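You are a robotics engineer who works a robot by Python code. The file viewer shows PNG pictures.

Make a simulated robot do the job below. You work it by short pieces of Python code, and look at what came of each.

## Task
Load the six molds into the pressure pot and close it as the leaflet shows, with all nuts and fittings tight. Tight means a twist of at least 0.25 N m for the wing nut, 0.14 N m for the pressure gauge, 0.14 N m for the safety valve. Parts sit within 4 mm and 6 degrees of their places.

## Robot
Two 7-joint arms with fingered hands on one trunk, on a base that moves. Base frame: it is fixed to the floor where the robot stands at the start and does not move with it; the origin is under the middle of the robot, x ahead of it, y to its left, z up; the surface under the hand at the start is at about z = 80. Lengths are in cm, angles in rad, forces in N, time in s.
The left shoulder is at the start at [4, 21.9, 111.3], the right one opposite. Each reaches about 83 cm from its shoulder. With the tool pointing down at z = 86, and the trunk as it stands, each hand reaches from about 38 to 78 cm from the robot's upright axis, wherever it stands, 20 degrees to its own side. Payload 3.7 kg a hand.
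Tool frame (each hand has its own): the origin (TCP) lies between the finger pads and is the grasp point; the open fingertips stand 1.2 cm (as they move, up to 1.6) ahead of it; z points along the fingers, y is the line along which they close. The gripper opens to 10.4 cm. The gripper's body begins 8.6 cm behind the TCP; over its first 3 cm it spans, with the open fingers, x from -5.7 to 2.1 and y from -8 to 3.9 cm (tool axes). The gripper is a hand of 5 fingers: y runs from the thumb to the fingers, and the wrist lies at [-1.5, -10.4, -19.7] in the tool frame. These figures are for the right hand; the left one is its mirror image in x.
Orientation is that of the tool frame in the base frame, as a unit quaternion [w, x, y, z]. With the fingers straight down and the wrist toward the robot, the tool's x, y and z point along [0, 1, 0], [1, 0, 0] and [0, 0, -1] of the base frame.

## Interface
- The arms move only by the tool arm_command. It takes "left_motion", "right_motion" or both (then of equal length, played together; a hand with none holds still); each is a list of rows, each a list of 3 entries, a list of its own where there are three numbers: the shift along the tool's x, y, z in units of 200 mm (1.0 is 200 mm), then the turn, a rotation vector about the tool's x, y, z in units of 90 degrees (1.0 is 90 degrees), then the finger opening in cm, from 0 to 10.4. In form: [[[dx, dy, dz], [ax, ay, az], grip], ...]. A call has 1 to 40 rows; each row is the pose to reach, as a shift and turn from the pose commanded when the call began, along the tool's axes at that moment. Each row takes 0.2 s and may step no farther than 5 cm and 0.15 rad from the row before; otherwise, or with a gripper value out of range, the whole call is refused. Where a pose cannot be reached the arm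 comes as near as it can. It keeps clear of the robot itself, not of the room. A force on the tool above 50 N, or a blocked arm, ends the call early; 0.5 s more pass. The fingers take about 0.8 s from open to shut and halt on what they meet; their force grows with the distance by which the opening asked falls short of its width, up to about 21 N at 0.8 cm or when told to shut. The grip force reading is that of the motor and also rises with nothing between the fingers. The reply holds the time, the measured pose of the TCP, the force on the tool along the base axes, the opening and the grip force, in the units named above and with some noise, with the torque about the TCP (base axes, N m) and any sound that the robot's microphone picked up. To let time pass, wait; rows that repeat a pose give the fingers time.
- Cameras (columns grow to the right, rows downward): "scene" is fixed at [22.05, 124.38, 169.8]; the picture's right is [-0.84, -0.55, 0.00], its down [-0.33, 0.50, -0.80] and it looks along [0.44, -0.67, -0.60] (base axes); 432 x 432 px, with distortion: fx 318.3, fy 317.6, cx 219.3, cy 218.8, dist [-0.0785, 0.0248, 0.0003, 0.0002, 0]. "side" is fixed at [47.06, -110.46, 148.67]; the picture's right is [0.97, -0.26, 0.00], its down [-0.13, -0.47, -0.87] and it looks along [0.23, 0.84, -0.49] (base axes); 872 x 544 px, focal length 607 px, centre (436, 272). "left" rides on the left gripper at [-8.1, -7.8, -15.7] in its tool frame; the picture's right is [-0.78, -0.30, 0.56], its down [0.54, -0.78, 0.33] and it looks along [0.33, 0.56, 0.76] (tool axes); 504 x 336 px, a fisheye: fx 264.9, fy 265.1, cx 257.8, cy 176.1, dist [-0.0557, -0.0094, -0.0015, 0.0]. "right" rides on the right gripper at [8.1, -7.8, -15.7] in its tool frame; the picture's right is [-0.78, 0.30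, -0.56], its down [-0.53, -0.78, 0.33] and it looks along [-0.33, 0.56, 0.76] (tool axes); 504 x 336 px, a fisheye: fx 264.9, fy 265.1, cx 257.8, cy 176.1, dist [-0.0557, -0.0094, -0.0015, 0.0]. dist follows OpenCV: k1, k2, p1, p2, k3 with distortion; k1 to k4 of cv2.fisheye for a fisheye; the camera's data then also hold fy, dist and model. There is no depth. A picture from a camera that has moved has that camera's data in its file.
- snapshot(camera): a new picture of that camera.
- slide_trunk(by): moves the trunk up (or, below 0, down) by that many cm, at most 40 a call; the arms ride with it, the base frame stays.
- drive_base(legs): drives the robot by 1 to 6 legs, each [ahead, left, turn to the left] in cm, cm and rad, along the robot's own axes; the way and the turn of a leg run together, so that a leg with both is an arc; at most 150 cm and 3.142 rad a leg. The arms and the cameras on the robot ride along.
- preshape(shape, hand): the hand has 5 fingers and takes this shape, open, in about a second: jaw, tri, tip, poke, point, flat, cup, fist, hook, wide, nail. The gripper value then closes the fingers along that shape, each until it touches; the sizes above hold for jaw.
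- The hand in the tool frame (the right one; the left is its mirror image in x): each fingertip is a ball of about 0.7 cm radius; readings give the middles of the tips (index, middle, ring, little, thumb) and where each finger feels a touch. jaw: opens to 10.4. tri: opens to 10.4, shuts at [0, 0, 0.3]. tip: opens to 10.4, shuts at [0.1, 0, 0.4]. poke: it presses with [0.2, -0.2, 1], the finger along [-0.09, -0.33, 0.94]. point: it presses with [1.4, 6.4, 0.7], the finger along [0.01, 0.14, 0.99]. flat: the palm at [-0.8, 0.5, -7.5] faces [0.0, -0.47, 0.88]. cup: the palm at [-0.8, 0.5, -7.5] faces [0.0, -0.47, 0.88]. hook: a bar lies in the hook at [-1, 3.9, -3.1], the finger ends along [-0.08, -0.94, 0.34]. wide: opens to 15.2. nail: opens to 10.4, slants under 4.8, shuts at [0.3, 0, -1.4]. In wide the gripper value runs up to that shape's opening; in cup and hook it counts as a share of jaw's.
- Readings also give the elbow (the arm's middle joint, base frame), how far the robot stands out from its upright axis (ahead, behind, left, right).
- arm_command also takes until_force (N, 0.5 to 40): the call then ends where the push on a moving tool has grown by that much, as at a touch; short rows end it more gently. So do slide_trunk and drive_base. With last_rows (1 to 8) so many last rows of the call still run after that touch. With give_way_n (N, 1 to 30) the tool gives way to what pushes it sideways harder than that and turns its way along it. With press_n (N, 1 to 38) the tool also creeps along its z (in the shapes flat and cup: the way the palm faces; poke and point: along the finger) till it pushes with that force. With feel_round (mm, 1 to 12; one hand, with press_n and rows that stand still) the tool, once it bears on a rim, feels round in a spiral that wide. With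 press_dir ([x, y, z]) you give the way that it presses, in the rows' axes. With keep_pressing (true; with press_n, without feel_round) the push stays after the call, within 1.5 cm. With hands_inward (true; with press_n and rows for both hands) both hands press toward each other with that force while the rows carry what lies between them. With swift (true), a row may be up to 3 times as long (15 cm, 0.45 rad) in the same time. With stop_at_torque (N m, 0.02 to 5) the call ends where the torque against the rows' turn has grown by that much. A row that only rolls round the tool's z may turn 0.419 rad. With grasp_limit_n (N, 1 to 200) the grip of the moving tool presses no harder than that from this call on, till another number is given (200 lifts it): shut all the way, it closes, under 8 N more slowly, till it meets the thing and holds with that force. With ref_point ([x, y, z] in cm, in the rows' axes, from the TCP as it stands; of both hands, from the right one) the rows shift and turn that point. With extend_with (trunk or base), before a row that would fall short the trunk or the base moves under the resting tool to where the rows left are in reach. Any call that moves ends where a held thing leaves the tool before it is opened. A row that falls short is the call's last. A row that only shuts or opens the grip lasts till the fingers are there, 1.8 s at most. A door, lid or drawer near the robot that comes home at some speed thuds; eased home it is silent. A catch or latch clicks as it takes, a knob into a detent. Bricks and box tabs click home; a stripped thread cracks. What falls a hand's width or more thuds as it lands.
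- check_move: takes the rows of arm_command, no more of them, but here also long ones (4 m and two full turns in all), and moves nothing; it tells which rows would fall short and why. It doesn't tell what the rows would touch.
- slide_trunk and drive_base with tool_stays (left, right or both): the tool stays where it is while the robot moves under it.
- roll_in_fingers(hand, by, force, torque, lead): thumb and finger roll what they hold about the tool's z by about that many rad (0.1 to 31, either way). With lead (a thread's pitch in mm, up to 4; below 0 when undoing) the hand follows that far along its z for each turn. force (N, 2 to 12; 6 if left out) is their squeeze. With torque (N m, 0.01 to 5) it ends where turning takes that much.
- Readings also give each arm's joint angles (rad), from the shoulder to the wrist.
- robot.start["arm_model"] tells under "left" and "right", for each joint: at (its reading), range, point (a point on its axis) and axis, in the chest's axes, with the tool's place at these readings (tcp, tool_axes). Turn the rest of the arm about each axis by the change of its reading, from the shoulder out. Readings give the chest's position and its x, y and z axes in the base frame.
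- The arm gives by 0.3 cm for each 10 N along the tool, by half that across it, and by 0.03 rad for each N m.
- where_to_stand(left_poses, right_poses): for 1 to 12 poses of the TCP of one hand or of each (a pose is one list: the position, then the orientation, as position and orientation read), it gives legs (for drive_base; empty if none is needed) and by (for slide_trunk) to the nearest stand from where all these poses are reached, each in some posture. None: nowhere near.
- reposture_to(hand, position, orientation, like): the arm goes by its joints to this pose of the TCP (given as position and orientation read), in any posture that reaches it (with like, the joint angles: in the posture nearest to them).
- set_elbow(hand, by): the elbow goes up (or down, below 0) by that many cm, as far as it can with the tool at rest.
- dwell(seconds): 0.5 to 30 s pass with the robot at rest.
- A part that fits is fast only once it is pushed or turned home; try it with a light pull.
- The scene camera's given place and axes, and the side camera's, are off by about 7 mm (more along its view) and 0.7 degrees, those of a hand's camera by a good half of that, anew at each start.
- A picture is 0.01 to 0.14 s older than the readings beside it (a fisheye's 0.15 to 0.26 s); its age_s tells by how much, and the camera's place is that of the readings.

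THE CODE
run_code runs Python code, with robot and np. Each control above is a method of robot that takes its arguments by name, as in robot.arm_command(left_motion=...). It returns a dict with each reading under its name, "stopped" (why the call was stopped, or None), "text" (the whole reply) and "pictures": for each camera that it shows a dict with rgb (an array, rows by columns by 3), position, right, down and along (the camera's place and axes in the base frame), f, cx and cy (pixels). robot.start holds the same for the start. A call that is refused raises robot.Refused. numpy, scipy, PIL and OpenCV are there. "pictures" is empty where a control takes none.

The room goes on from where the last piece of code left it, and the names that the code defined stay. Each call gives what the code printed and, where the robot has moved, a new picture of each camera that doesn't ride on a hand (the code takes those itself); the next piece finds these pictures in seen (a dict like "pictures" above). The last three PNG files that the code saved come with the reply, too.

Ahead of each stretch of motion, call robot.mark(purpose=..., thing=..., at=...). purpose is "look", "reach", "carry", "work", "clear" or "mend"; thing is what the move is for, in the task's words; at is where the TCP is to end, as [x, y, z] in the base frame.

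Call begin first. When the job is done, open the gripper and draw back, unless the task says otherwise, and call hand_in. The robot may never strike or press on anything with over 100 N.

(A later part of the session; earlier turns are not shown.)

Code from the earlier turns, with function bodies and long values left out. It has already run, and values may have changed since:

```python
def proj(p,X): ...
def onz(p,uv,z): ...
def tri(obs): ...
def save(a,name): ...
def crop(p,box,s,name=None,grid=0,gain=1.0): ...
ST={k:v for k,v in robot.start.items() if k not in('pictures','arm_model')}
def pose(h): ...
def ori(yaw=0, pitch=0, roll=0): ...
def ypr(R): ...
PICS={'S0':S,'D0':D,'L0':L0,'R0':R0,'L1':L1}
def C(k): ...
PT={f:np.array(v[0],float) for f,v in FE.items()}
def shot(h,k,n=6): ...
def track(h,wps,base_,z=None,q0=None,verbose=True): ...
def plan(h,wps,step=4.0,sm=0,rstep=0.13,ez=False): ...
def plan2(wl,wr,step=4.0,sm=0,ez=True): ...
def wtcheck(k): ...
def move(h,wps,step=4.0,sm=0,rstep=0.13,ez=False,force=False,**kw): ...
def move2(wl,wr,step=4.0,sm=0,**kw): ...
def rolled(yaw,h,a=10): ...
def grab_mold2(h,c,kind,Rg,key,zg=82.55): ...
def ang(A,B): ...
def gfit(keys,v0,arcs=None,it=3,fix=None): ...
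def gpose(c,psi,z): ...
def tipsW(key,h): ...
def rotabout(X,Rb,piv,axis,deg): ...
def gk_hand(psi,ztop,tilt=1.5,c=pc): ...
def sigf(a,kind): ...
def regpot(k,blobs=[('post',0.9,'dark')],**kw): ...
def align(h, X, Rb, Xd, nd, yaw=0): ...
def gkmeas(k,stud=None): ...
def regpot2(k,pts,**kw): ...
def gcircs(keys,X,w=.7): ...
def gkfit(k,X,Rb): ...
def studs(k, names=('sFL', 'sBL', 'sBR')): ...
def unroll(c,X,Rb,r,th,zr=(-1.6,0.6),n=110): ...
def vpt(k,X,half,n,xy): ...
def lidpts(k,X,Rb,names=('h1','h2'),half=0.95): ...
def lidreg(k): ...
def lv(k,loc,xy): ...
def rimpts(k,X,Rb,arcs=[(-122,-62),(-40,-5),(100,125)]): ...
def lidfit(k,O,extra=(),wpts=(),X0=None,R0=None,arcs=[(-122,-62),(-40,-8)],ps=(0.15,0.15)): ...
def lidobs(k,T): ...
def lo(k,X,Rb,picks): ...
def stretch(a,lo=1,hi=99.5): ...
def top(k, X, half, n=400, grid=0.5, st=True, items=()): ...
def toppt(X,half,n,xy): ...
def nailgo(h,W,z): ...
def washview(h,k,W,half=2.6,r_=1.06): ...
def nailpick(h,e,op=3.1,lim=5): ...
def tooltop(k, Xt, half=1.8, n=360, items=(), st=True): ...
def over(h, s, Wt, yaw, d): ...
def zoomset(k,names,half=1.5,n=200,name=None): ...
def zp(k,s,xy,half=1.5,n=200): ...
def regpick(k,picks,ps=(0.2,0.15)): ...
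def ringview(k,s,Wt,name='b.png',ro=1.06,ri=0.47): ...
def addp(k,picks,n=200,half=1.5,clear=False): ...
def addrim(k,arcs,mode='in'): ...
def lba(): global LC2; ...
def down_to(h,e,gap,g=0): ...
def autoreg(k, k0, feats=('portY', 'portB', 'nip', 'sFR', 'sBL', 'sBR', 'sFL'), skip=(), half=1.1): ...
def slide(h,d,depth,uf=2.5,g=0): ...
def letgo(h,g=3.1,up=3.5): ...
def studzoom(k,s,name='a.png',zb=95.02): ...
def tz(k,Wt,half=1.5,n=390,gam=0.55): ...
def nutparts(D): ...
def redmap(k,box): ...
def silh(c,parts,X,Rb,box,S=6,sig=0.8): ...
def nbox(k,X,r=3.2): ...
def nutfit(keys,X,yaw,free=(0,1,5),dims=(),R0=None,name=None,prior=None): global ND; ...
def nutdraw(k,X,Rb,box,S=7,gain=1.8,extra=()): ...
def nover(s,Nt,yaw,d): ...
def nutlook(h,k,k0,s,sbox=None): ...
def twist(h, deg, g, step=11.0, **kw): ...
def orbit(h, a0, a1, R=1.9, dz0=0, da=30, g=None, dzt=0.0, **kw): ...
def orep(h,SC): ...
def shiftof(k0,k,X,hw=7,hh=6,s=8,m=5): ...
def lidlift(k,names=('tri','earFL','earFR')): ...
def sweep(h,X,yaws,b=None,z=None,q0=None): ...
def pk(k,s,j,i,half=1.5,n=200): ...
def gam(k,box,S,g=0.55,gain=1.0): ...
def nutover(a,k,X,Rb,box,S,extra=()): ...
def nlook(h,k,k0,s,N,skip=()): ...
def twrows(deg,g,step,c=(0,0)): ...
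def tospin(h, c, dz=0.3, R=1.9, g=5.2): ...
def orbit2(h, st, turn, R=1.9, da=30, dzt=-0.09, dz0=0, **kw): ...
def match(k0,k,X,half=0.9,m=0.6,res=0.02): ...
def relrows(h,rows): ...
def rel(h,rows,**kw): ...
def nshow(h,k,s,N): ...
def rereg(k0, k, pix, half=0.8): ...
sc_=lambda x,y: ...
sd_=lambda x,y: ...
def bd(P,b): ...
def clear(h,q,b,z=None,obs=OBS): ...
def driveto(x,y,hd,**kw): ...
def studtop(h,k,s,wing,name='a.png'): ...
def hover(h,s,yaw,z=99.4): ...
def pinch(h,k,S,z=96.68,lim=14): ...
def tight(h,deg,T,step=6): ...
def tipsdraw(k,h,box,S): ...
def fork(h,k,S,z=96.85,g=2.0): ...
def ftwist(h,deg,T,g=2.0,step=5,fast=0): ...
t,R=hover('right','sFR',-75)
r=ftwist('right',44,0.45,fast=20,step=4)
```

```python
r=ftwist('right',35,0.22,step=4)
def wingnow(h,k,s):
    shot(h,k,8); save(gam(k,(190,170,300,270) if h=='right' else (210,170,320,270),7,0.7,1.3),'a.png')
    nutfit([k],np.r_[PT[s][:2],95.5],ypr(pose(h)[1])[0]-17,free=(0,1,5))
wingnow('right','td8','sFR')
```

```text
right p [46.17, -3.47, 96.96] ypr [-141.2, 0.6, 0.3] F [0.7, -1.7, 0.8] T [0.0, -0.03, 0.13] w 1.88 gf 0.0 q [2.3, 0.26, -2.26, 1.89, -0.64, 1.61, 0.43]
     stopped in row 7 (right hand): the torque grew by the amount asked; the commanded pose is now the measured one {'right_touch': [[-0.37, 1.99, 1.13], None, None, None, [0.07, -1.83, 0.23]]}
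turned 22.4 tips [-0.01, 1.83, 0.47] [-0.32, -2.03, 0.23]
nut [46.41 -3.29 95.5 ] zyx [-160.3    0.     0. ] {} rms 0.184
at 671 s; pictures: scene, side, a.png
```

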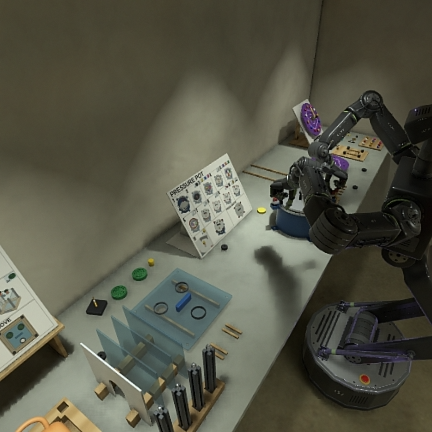

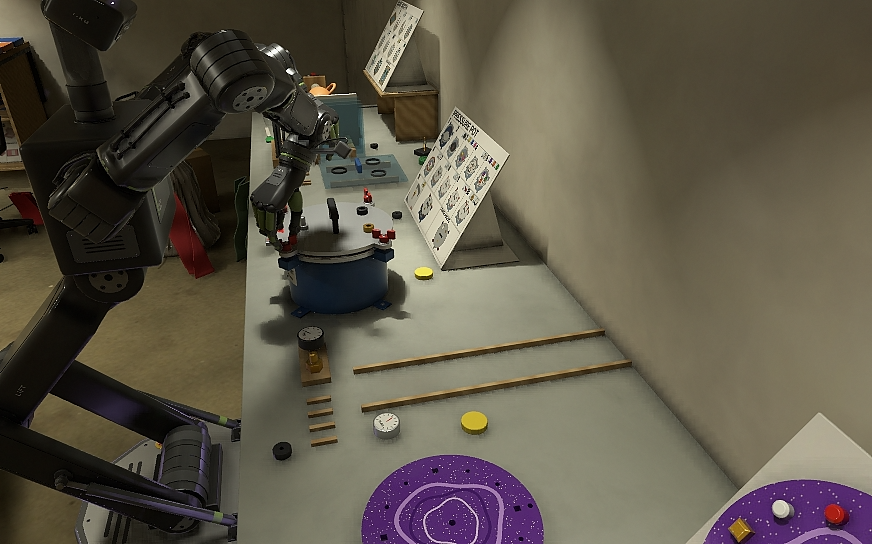

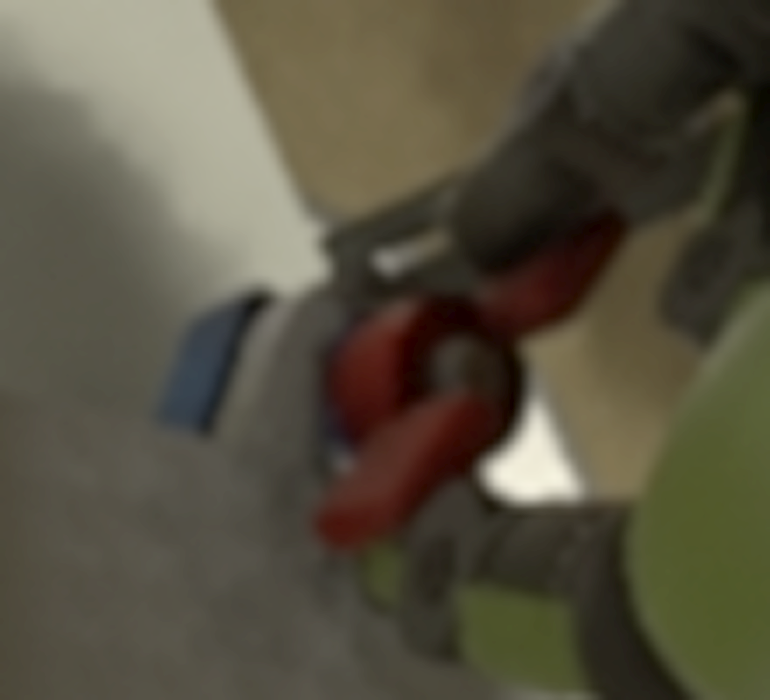

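```python
robot.mark(purpose='clear',thing='wing nut',at=[46.2,-3.5,100])
r=rel('right',[([0,0,0.1],8,2.0),([0,0,0.8],16,2.0),([0,0,2.0],24,2.0),([0,0,3.2],32,2.0)])
t,R=hover('left','sBL',-25)
robot.mark(purpose='reach',thing='wing nut',at=(t-[0,0,2.5]).tolist())
r=move2([(t+[-1,1.5,2],R,2.0),(t,R,2.0,1.2)],[([47,-12,101],ori(-60),3.5),([48,-23,97],ori(-25),5.0)],sm=1)
Xn,Rn=studtop('left','tc2','sBL',-81); print(ST['left_fingertips'])
shot('right','v0',10); save(PICS['v0']['rgb'],'b.png')
```

```text
right p [46.09, -3.41, 100.28] ypr [-109.6, 0.5, 0.3] F [0.1, -1.1, 0.5] T [0.02, -0.01, -0.02] w 1.88 gf 0.1 q [2.37, 0.25, -2.12, 2.0, -0.83, 1.72, 0.11]
Traceback (most recent call last):
  File "code286", line 5, in <module>
    r=move2([(t+[-1,1.5,2],R,2.0),(t,R,2.0,1.2)],[([47,-12,101],ori(-60),3.5),([48,-23,97],ori(-25),5.0)],sm=1)
  File "code90", line 10, in move2
    if 'every row is in reach' not in t: raise RuntimeError(t[:600])
                                         ^^^^^^^^^^^^^^^^^^^^^^^^^^^
RuntimeError: right hand would fall short: row 9, 10, 11, 12, 13, 14, 15 (row 9: joint 4 at its end (1 is at the shoulder); short by 0.8 cm and 0.035 rad; the last pose is in reach with the trunk moved by -5.0 cm; with extend_with the robot looks for a place from which the rows are in reach)
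left fingertips at the last pose, as now bent (base frame): [[66.6, 15.0, 99.0], [65.0, 16.7, 104.1], [65.4, 18.2, 104.9], [65.8, 19.3, 105.6], [63.4, 16.4, 99.1]]
right fingertips at the last pose, as now bent (base frame): [[49.6, -23.7, 96.5], [47.4, -23.7, 101.6], [46.4, -25.0, 102.5], [45.8, -26.0, 103.1], [46.4, -
at 672 s; pictures: scene, side
```

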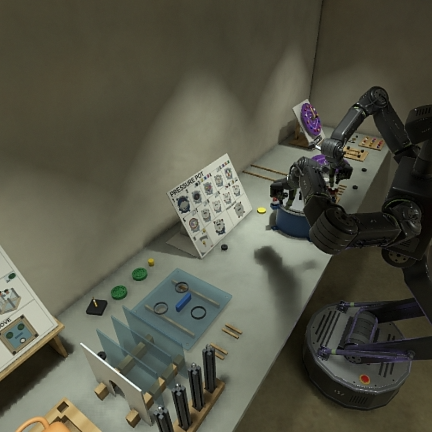

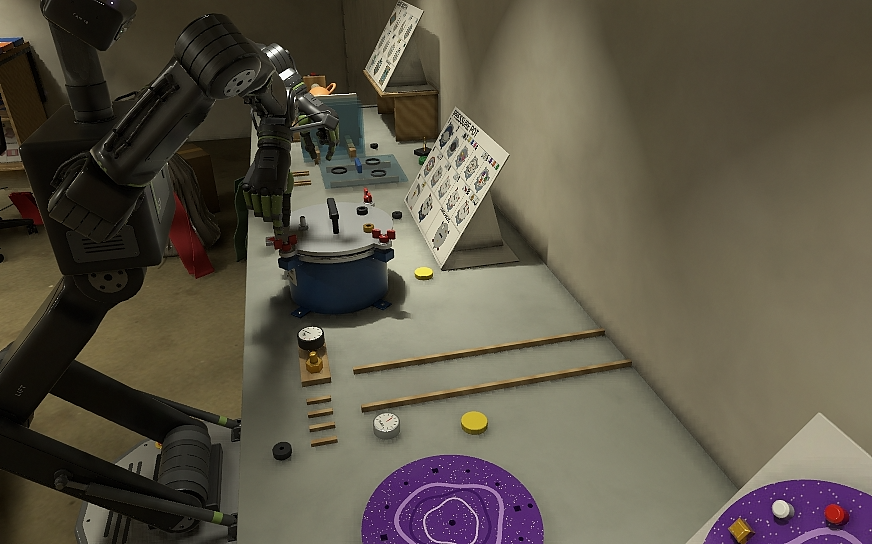

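```python
wl=[(t+[-1,1.5,2],R,2.0),(t,R,2.0,1.2)]
for P,y in (([51,-23,97],-45),([53,-23,97],-35),([55,-23,97],-25)):
    wr=[([49,-12,101],ori(-75),3.5),(P,ori(y),5.0)]
    ok='every row' in robot.check_move(**plan2(wl,wr,sm=1))['text']; print(P,y,ok)
    if ok: break
r=move2(wl,wr,sm=1)
Xn,Rn=studtop('left','tc2','sBL',-81); print(ST['left_fingertips'])
shot('right','v0',10); save(PICS['v0']['rgb'],'b.png')
```

```text
[51, -23, 97] -45 True
left p [64.94, 15.66, 99.31] ypr [-25.1, 0.0, -0.2] F [-0.5, -0.4, -0.8] T [0.01, 0.0, -0.02] w 2.0 gf 0.1 q [2.04, 0.58, -1.91, 1.85, 1.42, -0.96, 0.93]
right p [51.11, -22.97, 96.9] ypr [-44.9, -0.3, 0.2] F [0.1, 0.1, 0.8] T [0.0, 0.0, -0.01] w 4.84 gf 0.0 q [2.35, 1.25, -2.18, 2.42, -1.94, 1.68, -1.28]
nut [64.67 15.63 95.5 ] zyx [-80.1   0.    0. ] {} rms 0.191
[[0.01, 1.66, 0.36], [1.01, -0.46, -4.71], [2.52, -0.78, -5.5], [3.57, -0.81, -6.2], [-0.02, -1.8, 0.29]]
at 676 s; pictures: scene, side, a.png, b.png
```

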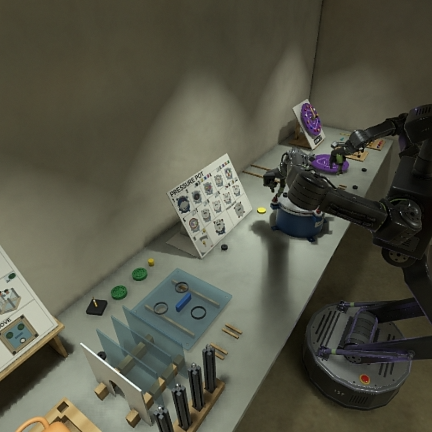

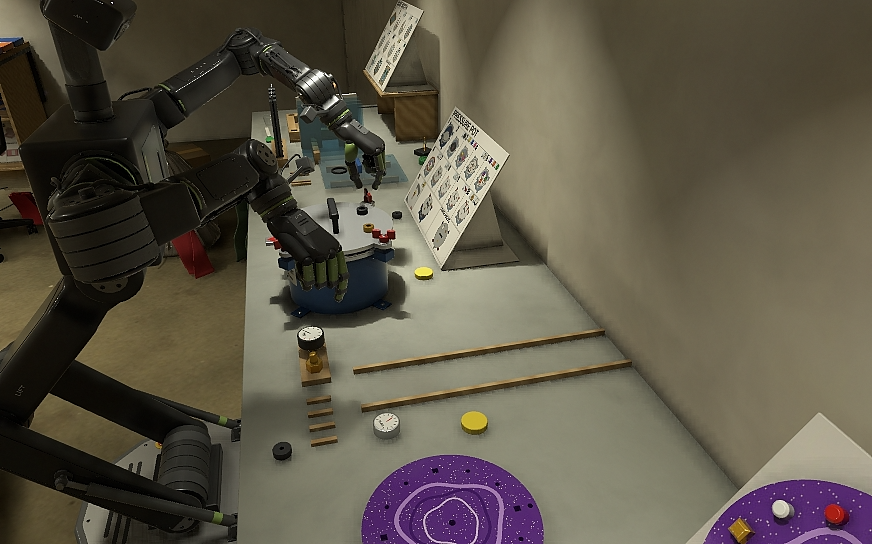

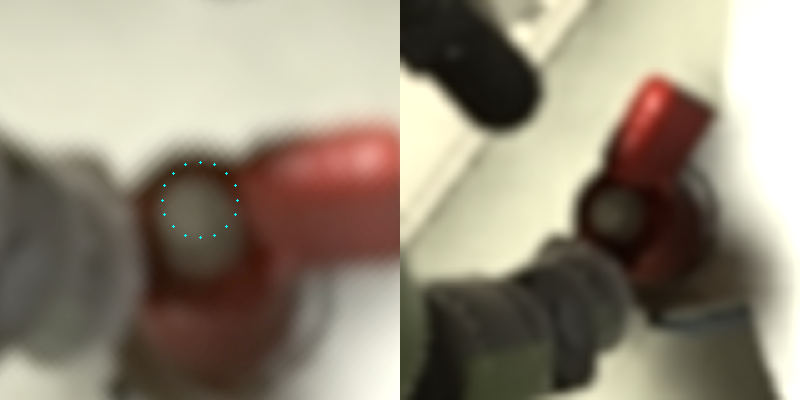

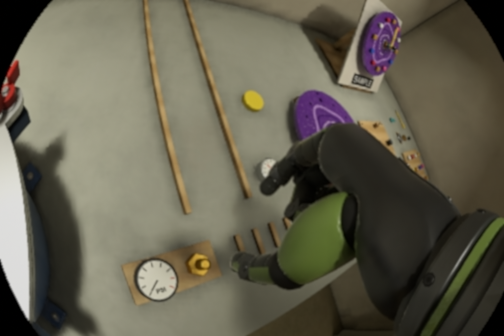

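```python
r=fork('left','tc2',np.array([64.90,15.68]),z=96.75)
robot.mark(purpose='work',thing='wing nut',at=pose('left')[0].tolist())
r=ftwist('left',42,0.5,fast=18,step=4)
wingnow('left','tc3','sBL')
```

```text
trim [-0.01 -0.02  0.  ] down 2.56
left p [65.06, 15.65, 96.69] ypr [-25.1, 0.0, -0.1] F [0.2, -0.4, 0.2] T [-0.02, 0.01, 0.02] w 2.0 gf 0.0 q [2.01, 0.58, -1.95, 1.86, 1.35, -0.92, 0.98]
left p [65.17, 16.02, 97.05] ypr [-66.7, 0.1, -0.1] F [5.8, 6.3, 5.6] T [0.31, -0.25, 0.38] w 2.08 gf 0.0 q [1.81, 0.65, -1.74, 1.63, 1.91, -0.91, -0.24]
turned 41.6 tips [0.01, 1.66, 0.36] [-0.41, -1.98, 0.38]
nut [64.87 15.35 95.5 ] zyx [-74.9   0.    0. ] {} rms 0.194
at 680 s; pictures: scene, side, a.png
```

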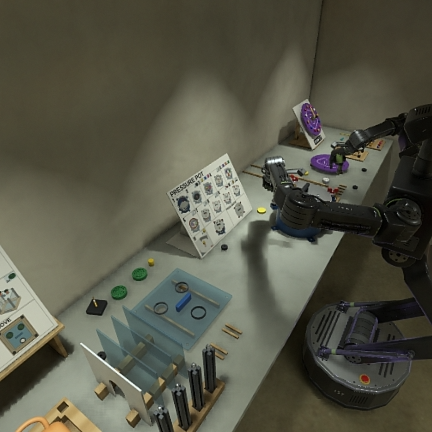

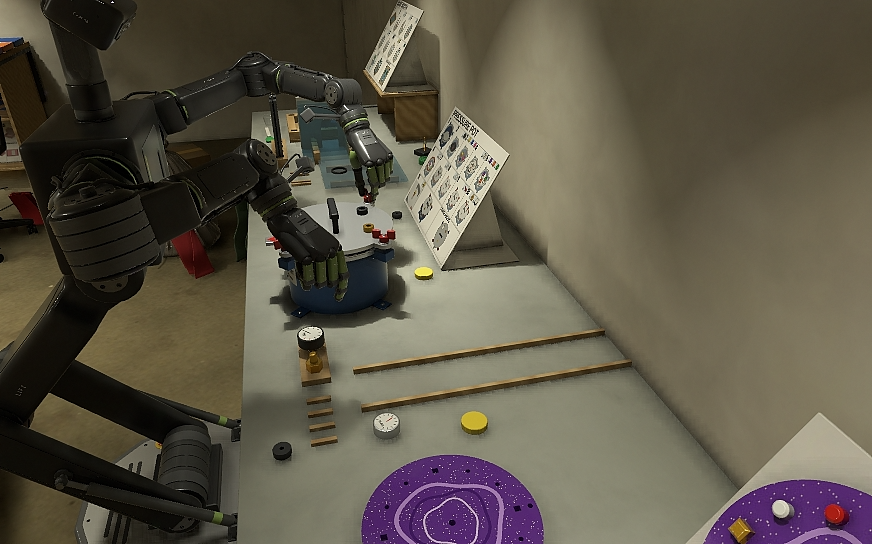

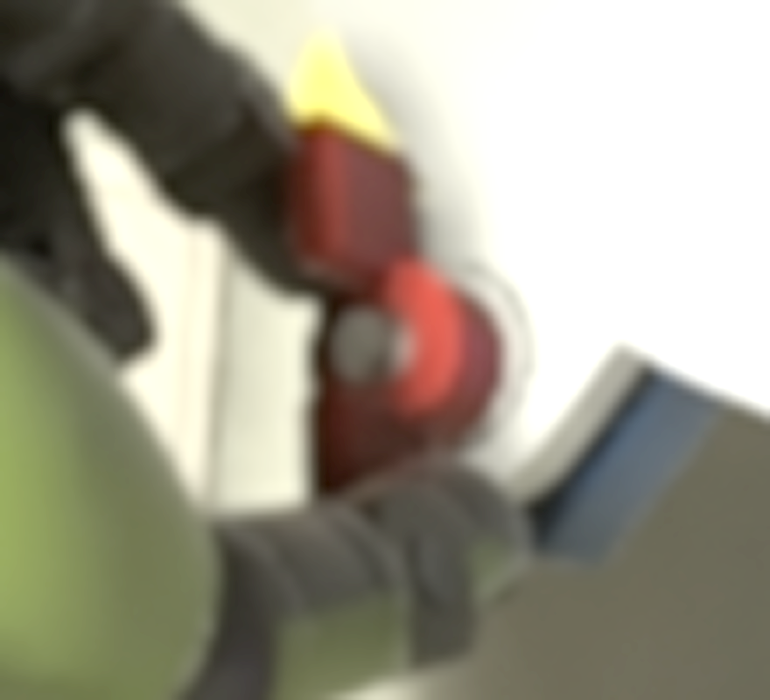

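```python
robot.mark(purpose='clear',thing='wing nut',at=[65,15.8,100])
r=rel('left',[([0,0,0.0],8,2.0),([0,0,0.4],15,2.0),([0,0,1.5],21,2.0),([0,0,3.0],26,2.0)])
t,R=hover('left','sFL',-16)
robot.mark(purpose='reach',thing='wing nut',at=(t-[0,0,2.5]).tolist())
wl=[([58,17,101],ori(-28),2.0),(t+[1.5,0.5,1.2],ori(-18),2.0),(t,R,2.0,1.2)]
print(robot.check_move(left_motion=plan('left',wl+[(t-[0,0,2.7],R,2.0),(t-[0,0,2.7],ori(-110),2.0)],sm=0))['text'][:400])
r=move('left',wl,sm=1,ez=True)
Xn,Rn=studtop('left','tb2','sFL',-72); print(ST['left_fingertips'])
```

```text
left p [65.11, 15.49, 99.86] ypr [-40.8, 0.2, 0.2] F [0.0, 0.1, 0.4] T [0.02, 0.04, 0.02] w 2.15 gf 0.1 q [2.01, 0.62, -1.88, 1.79, 1.61, -0.87, 0.5]
every row is in reach
left fingertips at the last pose, as now bent (base frame): [[45.8, 13.3, 96.3], [47.4, 15.0, 101.4], [49.0, 14.7, 102.2], [50.0, 14.4, 102.9], [47.0, 16.6, 96.4]]
left p [46.4, 15.03, 99.52] ypr [-16.4, -0.1, 0.1] F [0.1, 0.3, 0.6] T [0.0, 0.04, -0.01] w 2.15 gf 0.1 q [2.3, 0.55, -1.87, 2.48, 1.37, -1.19, 1.72]
nut [46.36 14.65 95.5 ] zyx [-73.9   0.    0. ] {} rms 0.162
[[0.01, 1.66, 0.36], [0.87, -0.34, -4.67], [2.52, -0.78, -5.5], [3.57, -0.81, -6.2], [-0.02, -1.82, 0.27]]
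at 684 s; pictures: scene, side, a.png
```

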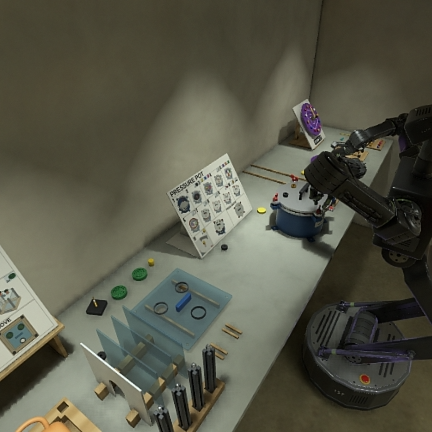

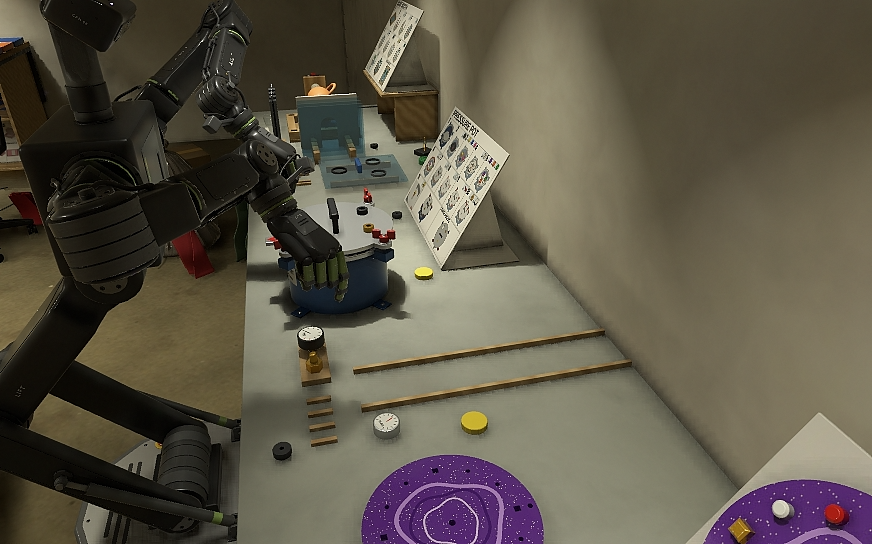

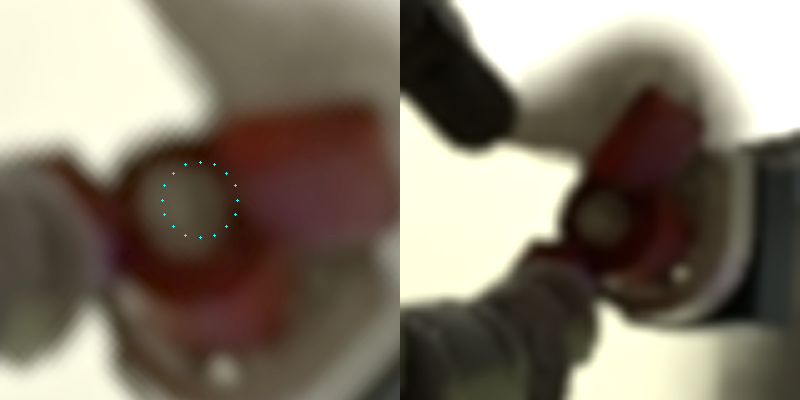

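```python
r=fork('left','tb2',PT['sFL'][:2]+[-0.01,0.16],z=96.75)
robot.mark(purpose='work',thing='wing nut',at=pose('left')[0].tolist())
r=ftwist('left',45,0.5,fast=18,step=4)
wingnow('left','tb3','sFL')
```

```text
trim [ 0.09 -0.36  0.  ] down 2.75
left p [46.35, 14.65, 96.67] ypr [-16.4, -0.1, 0.0] F [-0.5, -0.2, -0.2] T [0.0, 0.01, -0.02] w 2.15 gf 0.0 q [2.23, 0.52, -1.92, 2.51, 1.24, -1.2, 1.8]
left p [46.63, 14.77, 96.89] ypr [-60.8, 0.0, -0.0] F [2.3, 3.2, 3.8] T [-0.12, 0.29, 0.09] w 1.8 gf 1.1 q [2.19, 0.77, -2.0, 2.4, 1.5, -0.71, 0.64]
      {'left_touch': [None, None, None, None, [-0.05, -1.47, 0.3]]}
turned 44.3 tips [-0.11, 1.51, 0.44] [-0.55, -1.68, 0.29]
nut [46.31 14.5  95.5 ] zyx [-71.6   0.    0. ] {} rms 0.218
at 688 s; pictures: scene, side, a.png
```

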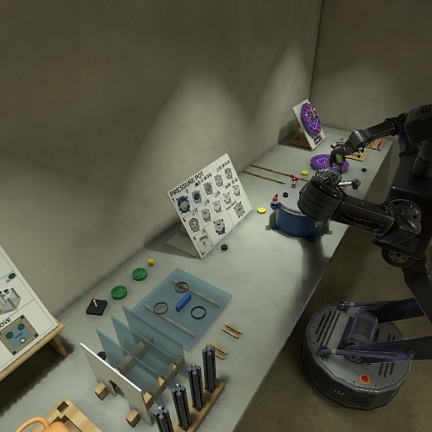

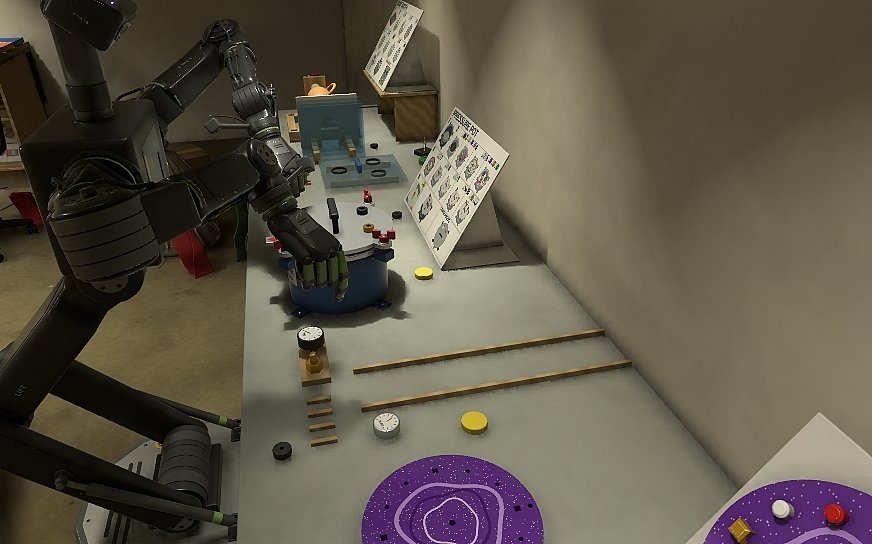

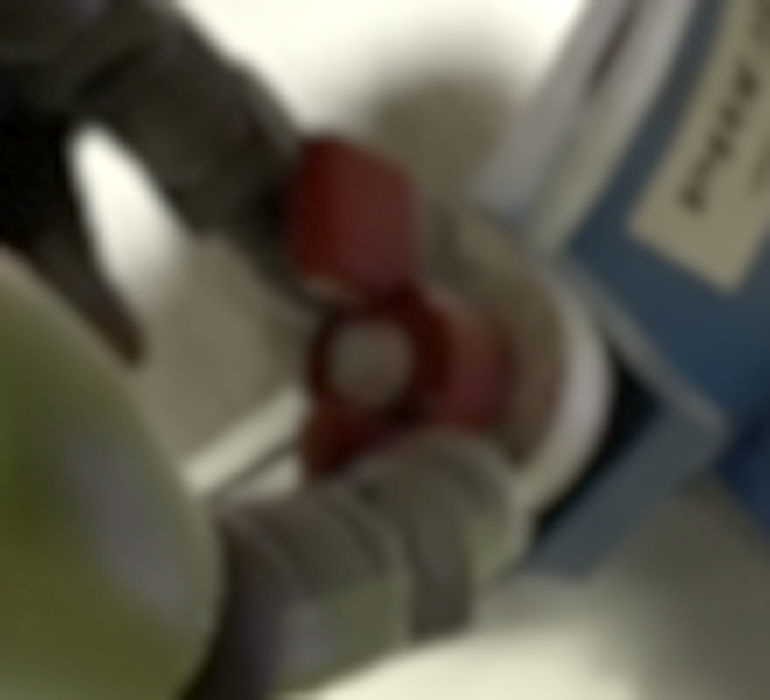

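```python
r=ftwist('left',40,0.28,step=3)
print(r['stopped'])
wingnow('left','tb4','sFL')
```

```text
left p [46.91, 14.72, 97.18] ypr [-98.8, 1.0, 0.8] F [0.1, 1.5, 2.2] T [0.07, 0.4, 0.22] w 1.46 gf 0.3 q [1.94, 0.79, -1.81, 2.15, 2.12, -0.86, -0.55]
     stopped in row 15 (left hand): the torque grew by the amount asked; the commanded pose is now the measured one {'left_touch': [[-0.38, 2.06, -0.54], None, None, None, [-0.72, -1.92, -0.35]]}
turned 38.0 tips [0.03, 1.49, 0.37] [-1.18, -1.78, 0.45]
stopped in row 15 (left hand): the torque grew by the amount asked; the commanded pose is now the measured one
nut [45.9  14.33 95.5 ] zyx [-76.1   0.    0. ] {} rms 0.181
at 695 s; pictures: scene, side, a.png
```

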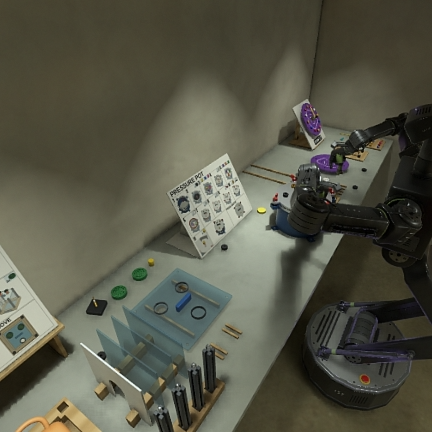

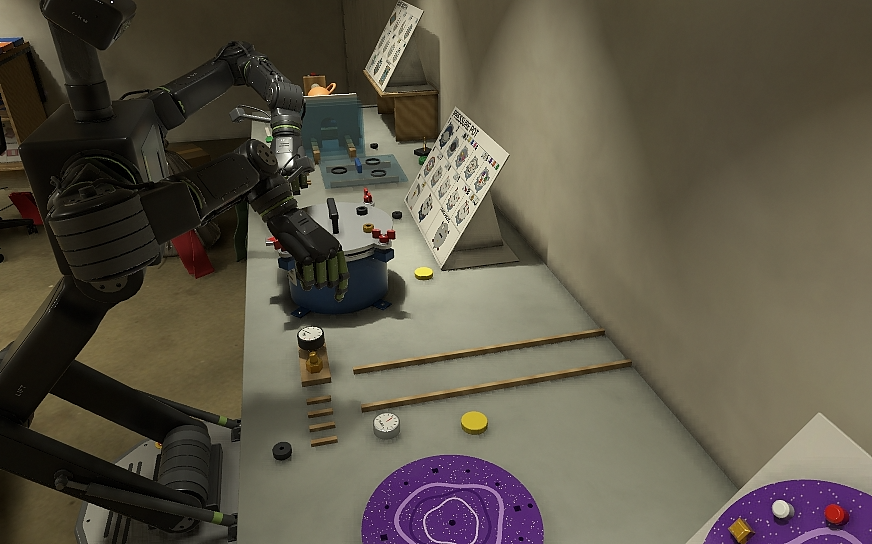

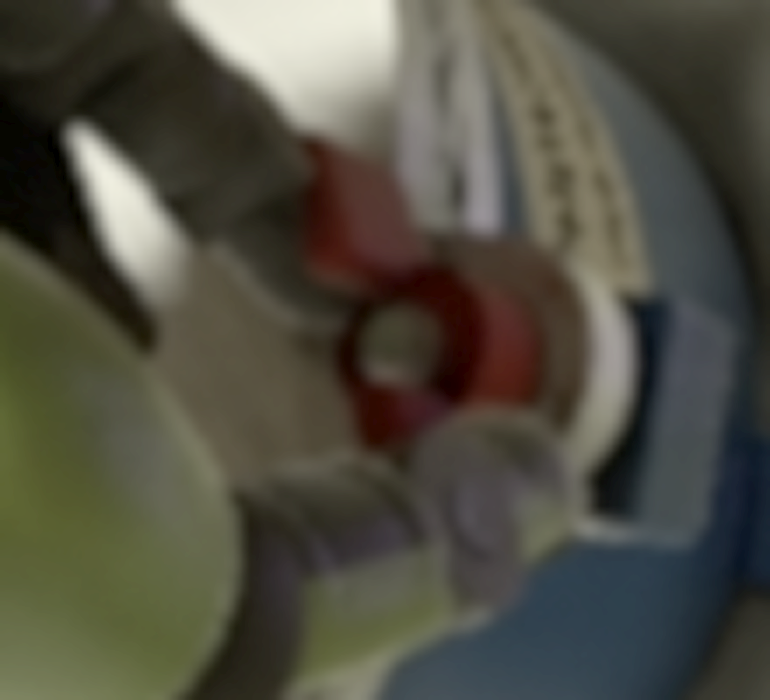

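```python
r=ftwist('left',9,None,step=3)
wingnow('left','tb5','sFL')
```

```text
left p [47.34, 14.43, 97.24] ypr [-107.7, 1.2, 0.7] F [8.2, -1.7, 2.6] T [0.09, 0.44, -0.01] w 1.92 gf 6.0 q [1.88, 0.76, -1.74, 2.08, 2.2, -0.96, -0.74]
turned 8.9 tips [0.03, 1.49, 0.37] [-0.04, -1.55, 0.3]
nut [46.31 14.58 95.5 ] zyx [-101.4    0.     0. ] {} rms 0.134
at 699 s; pictures: scene, side, a.png
```

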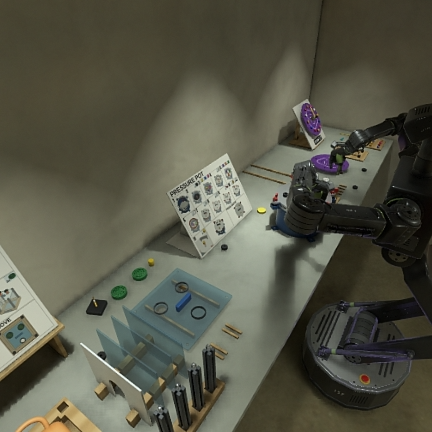

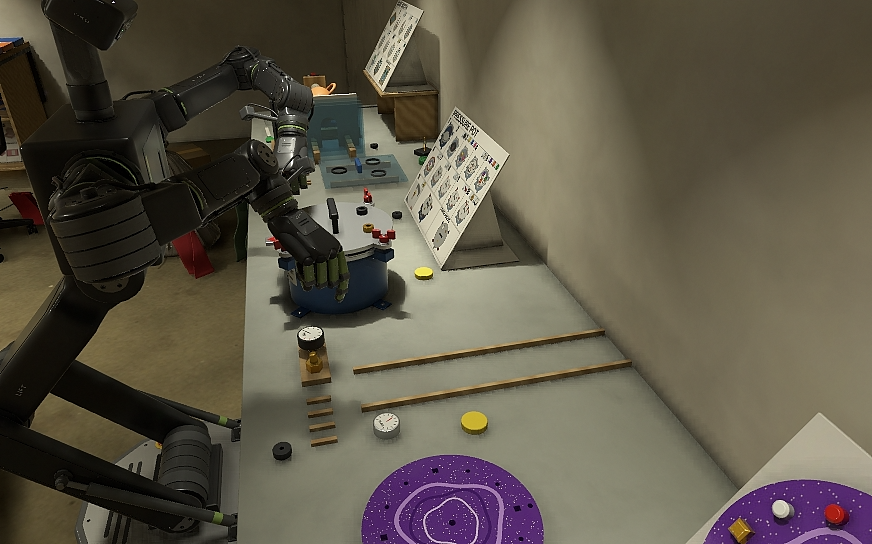

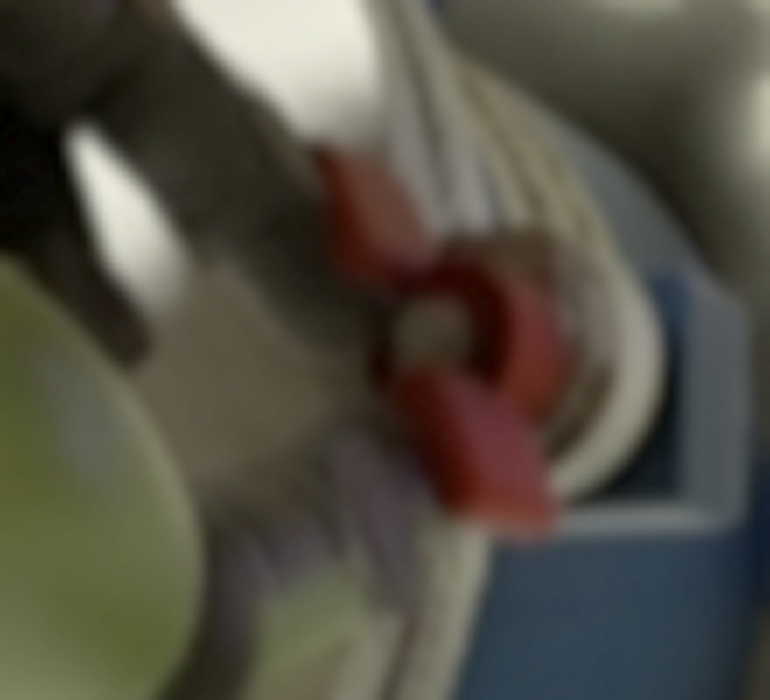

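```python
robot.mark(purpose='clear',thing='wing nut',at=[56,32,106])
r=rel('left',[([0.6,0,0.1],0,2.6),([1.0,0,0.8],0,2.6),([1.2,0,2.0],2,2.6),([1.4,0.3,3.6],6,2.6)])
r=move('left',[([51,22,104],ori(-75),3.0),([56,34,106],ori(-35),4.0)],sm=1,ez=True)
shot('side','v0s',16); shot('right','v0',16); shot('scene','v0c',12)
crop(PICS['v0s'],(288,318,342,392),14,'a.png',gain=1.3,grid=10)
save(np.concatenate([crop(PICS['v0'],(115,230,235,320),7,None,gain=1.3,grid=20),crop(PICS['nd4'],(395,245,500,335),7,None,gain=1.3,grid=20)],1),'b.png')
crop(PICS['nc4'],(380,0,490,140),7,'c.png',gain=1.1)
```

```text
left p [48.1, 14.84, 100.66] ypr [-102.7, 0.8, 0.7] F [-0.4, -0.1, -0.5] T [-0.02, -0.03, 0.0] w 2.69 gf 0.0 q [1.96, 0.77, -1.72, 2.05, 2.25, -0.99, -0.66]
left p [56.26, 34.02, 106.07] ypr [-35.0, -0.0, -0.2] F [-0.3, -0.8, 0.1] T [0.0, -0.03, 0.01] w 4.07 gf 0.0 q [2.34, 1.23, -1.95, 2.06, 1.82, -1.14, 0.23]
at 704 s; pictures: scene, side, a.png, b.png, c.png
```

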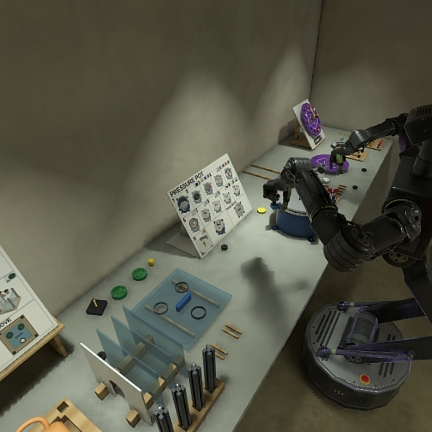

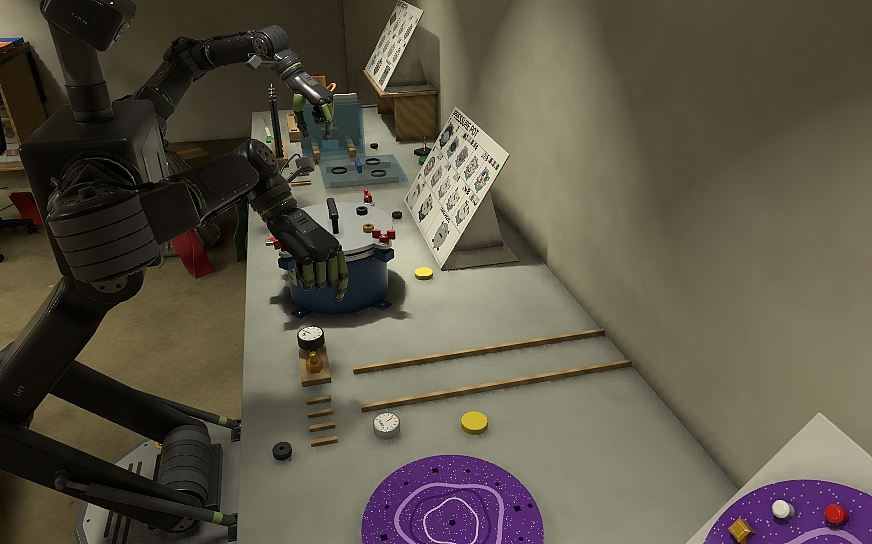

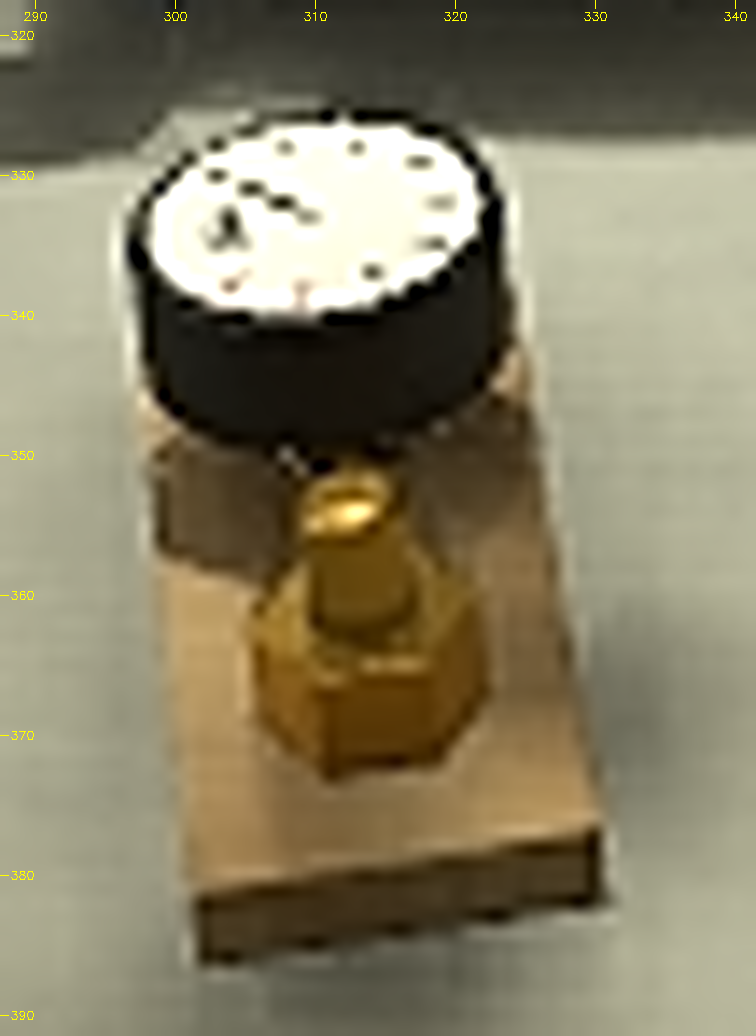

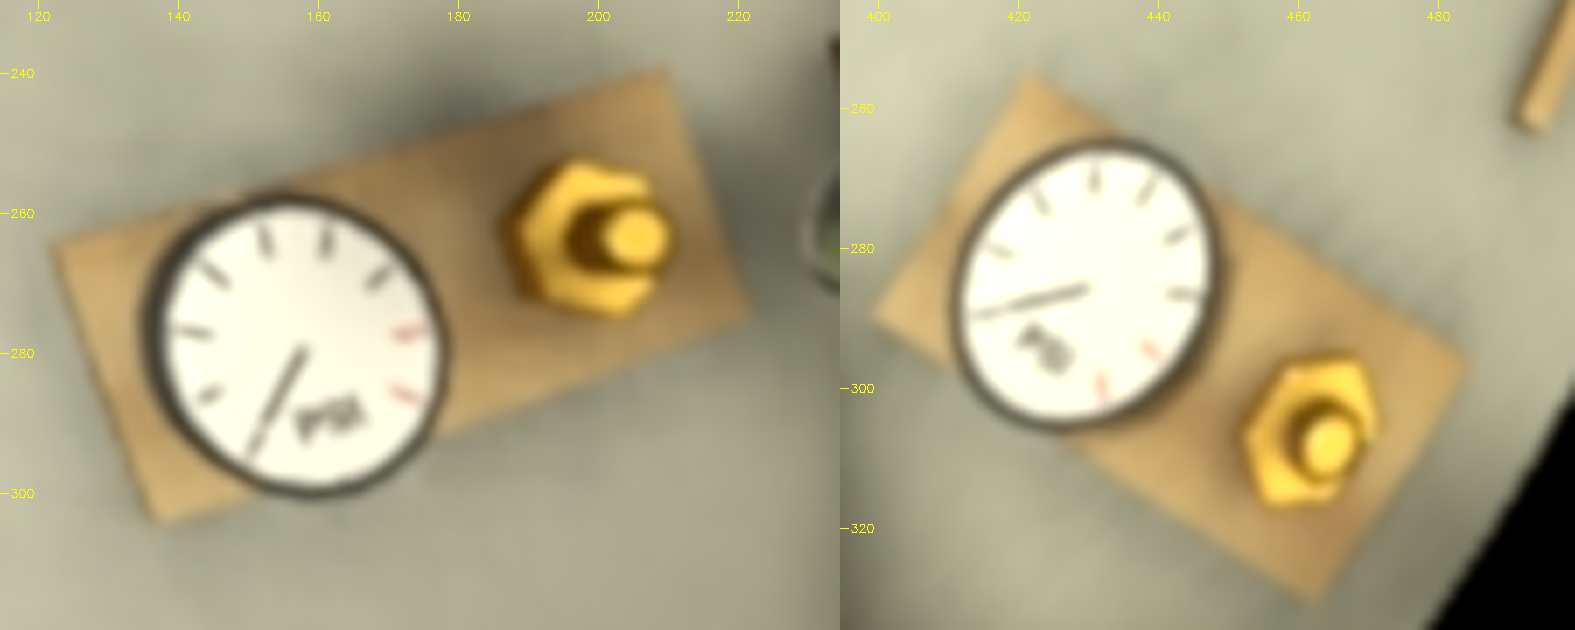

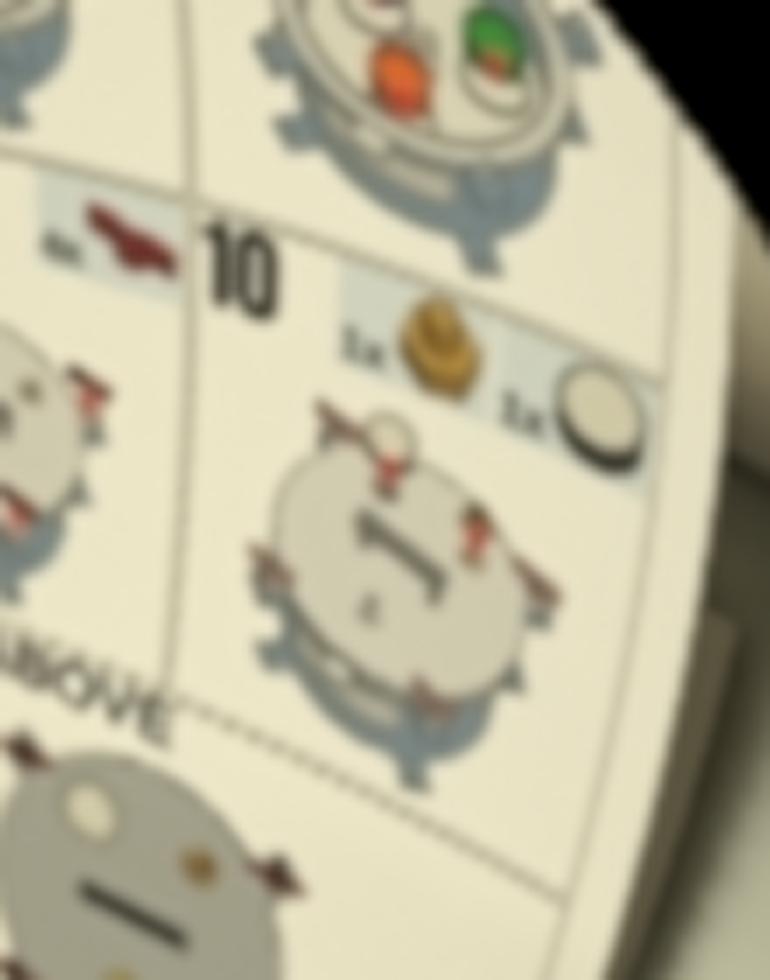

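```python
Cs,Cr,Cl=C('v0s'),C('v0'),C('nd4')
ps=lambda x,y:np.array([288+x/14-.5,318+y/14-.5]); pr_=lambda x,y:np.array([115+x/7-.5,230+y/7-.5]); pl_=lambda x,y:np.array([395+(x-840)/7-.5,245+y/7-.5])
VT,e=tri([(Cs,ps(347,503)),(Cr,pr_(637,238)),(Cl,pl_(1327,443))]); print('valve top',VT.round(2),e)
GT,e=tri([(Cs,ps(315,216)),(Cr,pr_(303,348)),(Cl,pl_(1087,288))]); print('dial',GT.round(2),e)
for n,a,b,c in (('blk front near',(195,900),(752,315),(1315,605)),('blk back near',(600,828),(665,68),(1470,365))):
    X,e=tri([(Cs,ps(*a)),(Cr,pr_(*b)),(Cl,pl_(*c))]); print(n,X.round(2),e)
def zat(c,uv,xy):
    zs=np.linspace(78,92,1401); P=np.c_[np.tile(xy,(len(zs),1)),zs]; d=np.abs(proj(c,P)[:,1]-uv[1]); return round(zs[d.argmin()],2)
for z in (82.6,82.9,83.2):
    H=np.array([onz(Cr,pr_(*a),z).ravel() for a in ((580,160),(643,180),(665,250),(620,318),(555,300),(517,232))]); m=H.mean(0)
    print(z,m.round(2),np.linalg.norm(H-m,axis=1).round(2),np.degrees(np.arctan2(*(H-m)[:,[1,0]].T)).round())
print('hex top edge z',zat(Cs,ps(384,672),VT[:2]+[0,-1.3]),'hex bottom',zat(Cs,ps(384,770),VT[:2]+[0,-1.3]),'post foot',zat(Cs,ps(362,640),VT[:2]+[0,-0.7]))
print('px per cm',np.linalg.norm(proj(Cs,GT+[1,0,0])-proj(Cs,GT))*14,'gauge dia',(505-128)/(np.linalg.norm(proj(Cs,GT+[1,0,0])-proj(Cs,GT))*14),'post dia',(415-310)/(np.linalg.norm(proj(Cs,VT+[1,0,0])-proj(Cs,VT))*14))
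print('gauge top front',zat(Cs,ps(320,328),GT[:2]+[0,-2.45]),'bottom front',zat(Cs,ps(330,452),GT[:2]+[0,-2.45]))
print('block bottom',zat(Cs,ps(197,965),np.array([46.2,-25.9])))
```

```text
valve top [ 48.32 -22.78  84.3 ] [array([-0. , -0.1]), array([-2. ,  0.8]), array([1.5, 0.8])]
dial [ 48.44 -16.84  84.54] [array([-0.2, -0.1]), array([-1.6,  0.7]), array([1.6, 0.4])]
blk front near [ 45.83 -25.81  80.98] [array([-0.3, -0.1]), array([-1.3,  0.7]), array([ 1.3, -0. ])]
blk back near [ 50.75 -25.85  81.06] [array([-0.3, -0. ]), array([-1.4,  0.7]), array([1.3, 0. ])]
82.6 [ 48.36 -23.02  82.6 ] [1.42 1.4  1.27 1.41 1.33 1.45] [  -9.  -60. -117.  175.  123.   66.]
82.9 [ 48.39 -22.9   82.9 ] [1.4  1.39 1.26 1.4  1.32 1.44] [  -9.  -60. -117.  175.  123.   66.]
83.2 [ 48.42 -22.79  83.2 ] [1.39 1.37 1.25 1.38 1.3  1.42] [  -9.  -60. -117.  175.  123.   66.]
hex top edge z 82.63 hex bottom 81.1 post foot 82.67
px per cm 78.9843696993353 gauge dia 4.773096264933195 post dia 1.269902129536264
gauge top front 84.46 bottom front 82.51
block bottom 79.94
at 704 s; pictures: none, as the robot has not moved
```

```python
VX=np.array([48.35,-22.8,81.03]); GX=np.array([48.42,-16.85,81.03])
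for b in ([10,10,0],[8,10,0],[10,16,0],[12,18,0]):
    print('base',b)
    res=track('right',[(np.array([48.35,-22.8,92]),ori(-32)),(VX+[0,0,1.3],ori(-32)),(VX+[0,0,10],ori(-32)),(np.array([54,-14,101]),ori(-10)),(np.r_[PT['portY'][:2],100],ori(20))],b,verbose=False); print(' valve',[(round(float(r_[1]),1),round(float(r_[0][3]),2)) for r_ in res])
    res=track('right',[(np.array([48.4,-16.85,92]),ori(-20)),(GX+[0,0,2.8],ori(-20)),(GX+[0,0,10],ori(-20)),(np.array([54,-10,101]),ori(-10)),(np.r_[PT['portB'][:2],101],ori(20))],b,verbose=False); print(' gauge',[(round(float(r_[1]),1),round(float(r_[0][3]),2)) for r_ in res])
    sweep('right',np.r_[PT['portY'][:2],98],[0,30,45,55,0,-40,-80,-100,-120,-140],b); sweep('right',np.r_[PT['portB'][:2],99],[0,30,45,60,0,-40,-60,-80,-100,-120],b)
```

```text
base [10, 10, 0]
 valve [(0.0, 2.41), (0.0, 2.35), (0.0, 2.41), (0.0, 2.21), (0.0, 1.8)]
 gauge [(0.0, 2.45), (0.0, 2.41), (0.0, 2.45), (0.0, 2.2), (0.0, 1.66)]
right [62.6, 1.0, 98.0] base [10.0, 10.0, 0.0] None 0:0.0 30:0.0 45:0.0 55:2.7 0:0.0 -40:0.0 -80:0.0 -100:0.0 -120:0.0 -140:1.0
right [62.8, 9.9, 99.0] base [10.0, 10.0, 0.0] None 0:0.0 30:0.0 45:0.0 60:2.3 0:0.0 -40:0.0 -60:0.0 -80:0.0 -100:0.0 -120:2.1
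base [8, 10, 0]
 valve [(0.0, 2.34), (0.0, 2.28), (0.0, 2.33), (0.0, 2.13), (0.0, 1.71)]
 gauge [(0.0, 2.38), (0.0, 2.34), (0.0, 2.38), (0.0, 2.13), (0.0, 1.57)]
right [62.6, 1.0, 98.0] base [8.0, 10.0, 0.0] None 0:0.0 30:0.0 45:0.0 55:3.6 0:0.0 -40:0.0 -80:0.0 -100:0.0 -120:0.0 -140:2.2
right [62.8, 9.9, 99.0] base [8.0, 10.0, 0.0] None 0:0.0 30:0.0 45:0.0 60:3.3 0:0.0 -40:0.0 -60:0.0 -80:0.0 -100:0.9 -120:3.2
base [10, 16, 0]
 valve [(0.0, 2.33), (0.0, 2.27), (0.0, 2.33), (0.0, 2.17), (0.0, 1.83)]
 gauge [(0.0, 2.4), (0.0, 2.36), (0.0, 2.4), (0.0, 2.2), (0.0, 1.75)]
right [62.6, 1.0, 98.0] base [10.0, 16.0, 0.0] None 0:0.0 30:0.0 45:1.0 55:5.0 0:0.0 -40:0.0 -80:0.0 -100:0.0 -120:0.0 -140:0.0
right [62.8, 9.9, 99.0] base [10.0, 16.0, 0.0] None 0:0.0 30:0.0 45:0.0 60:3.9 0:0.0 -40:0.0 -60:0.0 -80:0.0 -100:0.0 -120:0.0
base [12, 18, 0]
 valve [(0.0, 2.35), (0.0, 2.3), (0.0, 2.35), (0.0, 2.22), (0.0, 1.91)]
 gauge [(0.0, 2.44), (0.0, 2.4), (0.0, 2.44), (0.0, 2.26), (0.0, 1.85)]
right [62.6, 1.0, 98.0] base [12.0, 18.0, 0.0] None 0:0.0 30:0.0 45:1.1 55:5.0 0:0.0 -40:0.0 -80:0.0 -100:0.0 -120:0.0 -140:0.0
right [62.8, 9.9, 99.0] base [12.0, 18.0, 0.0] None 0:0.0 30:0.0 45:0.0 60:3.6 0:0.0 -40:0.0 -60:0.0 -80:0.0 -100:0.0 -120:0.0
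at 704 s; pictures: none, as the robot has not moved
```

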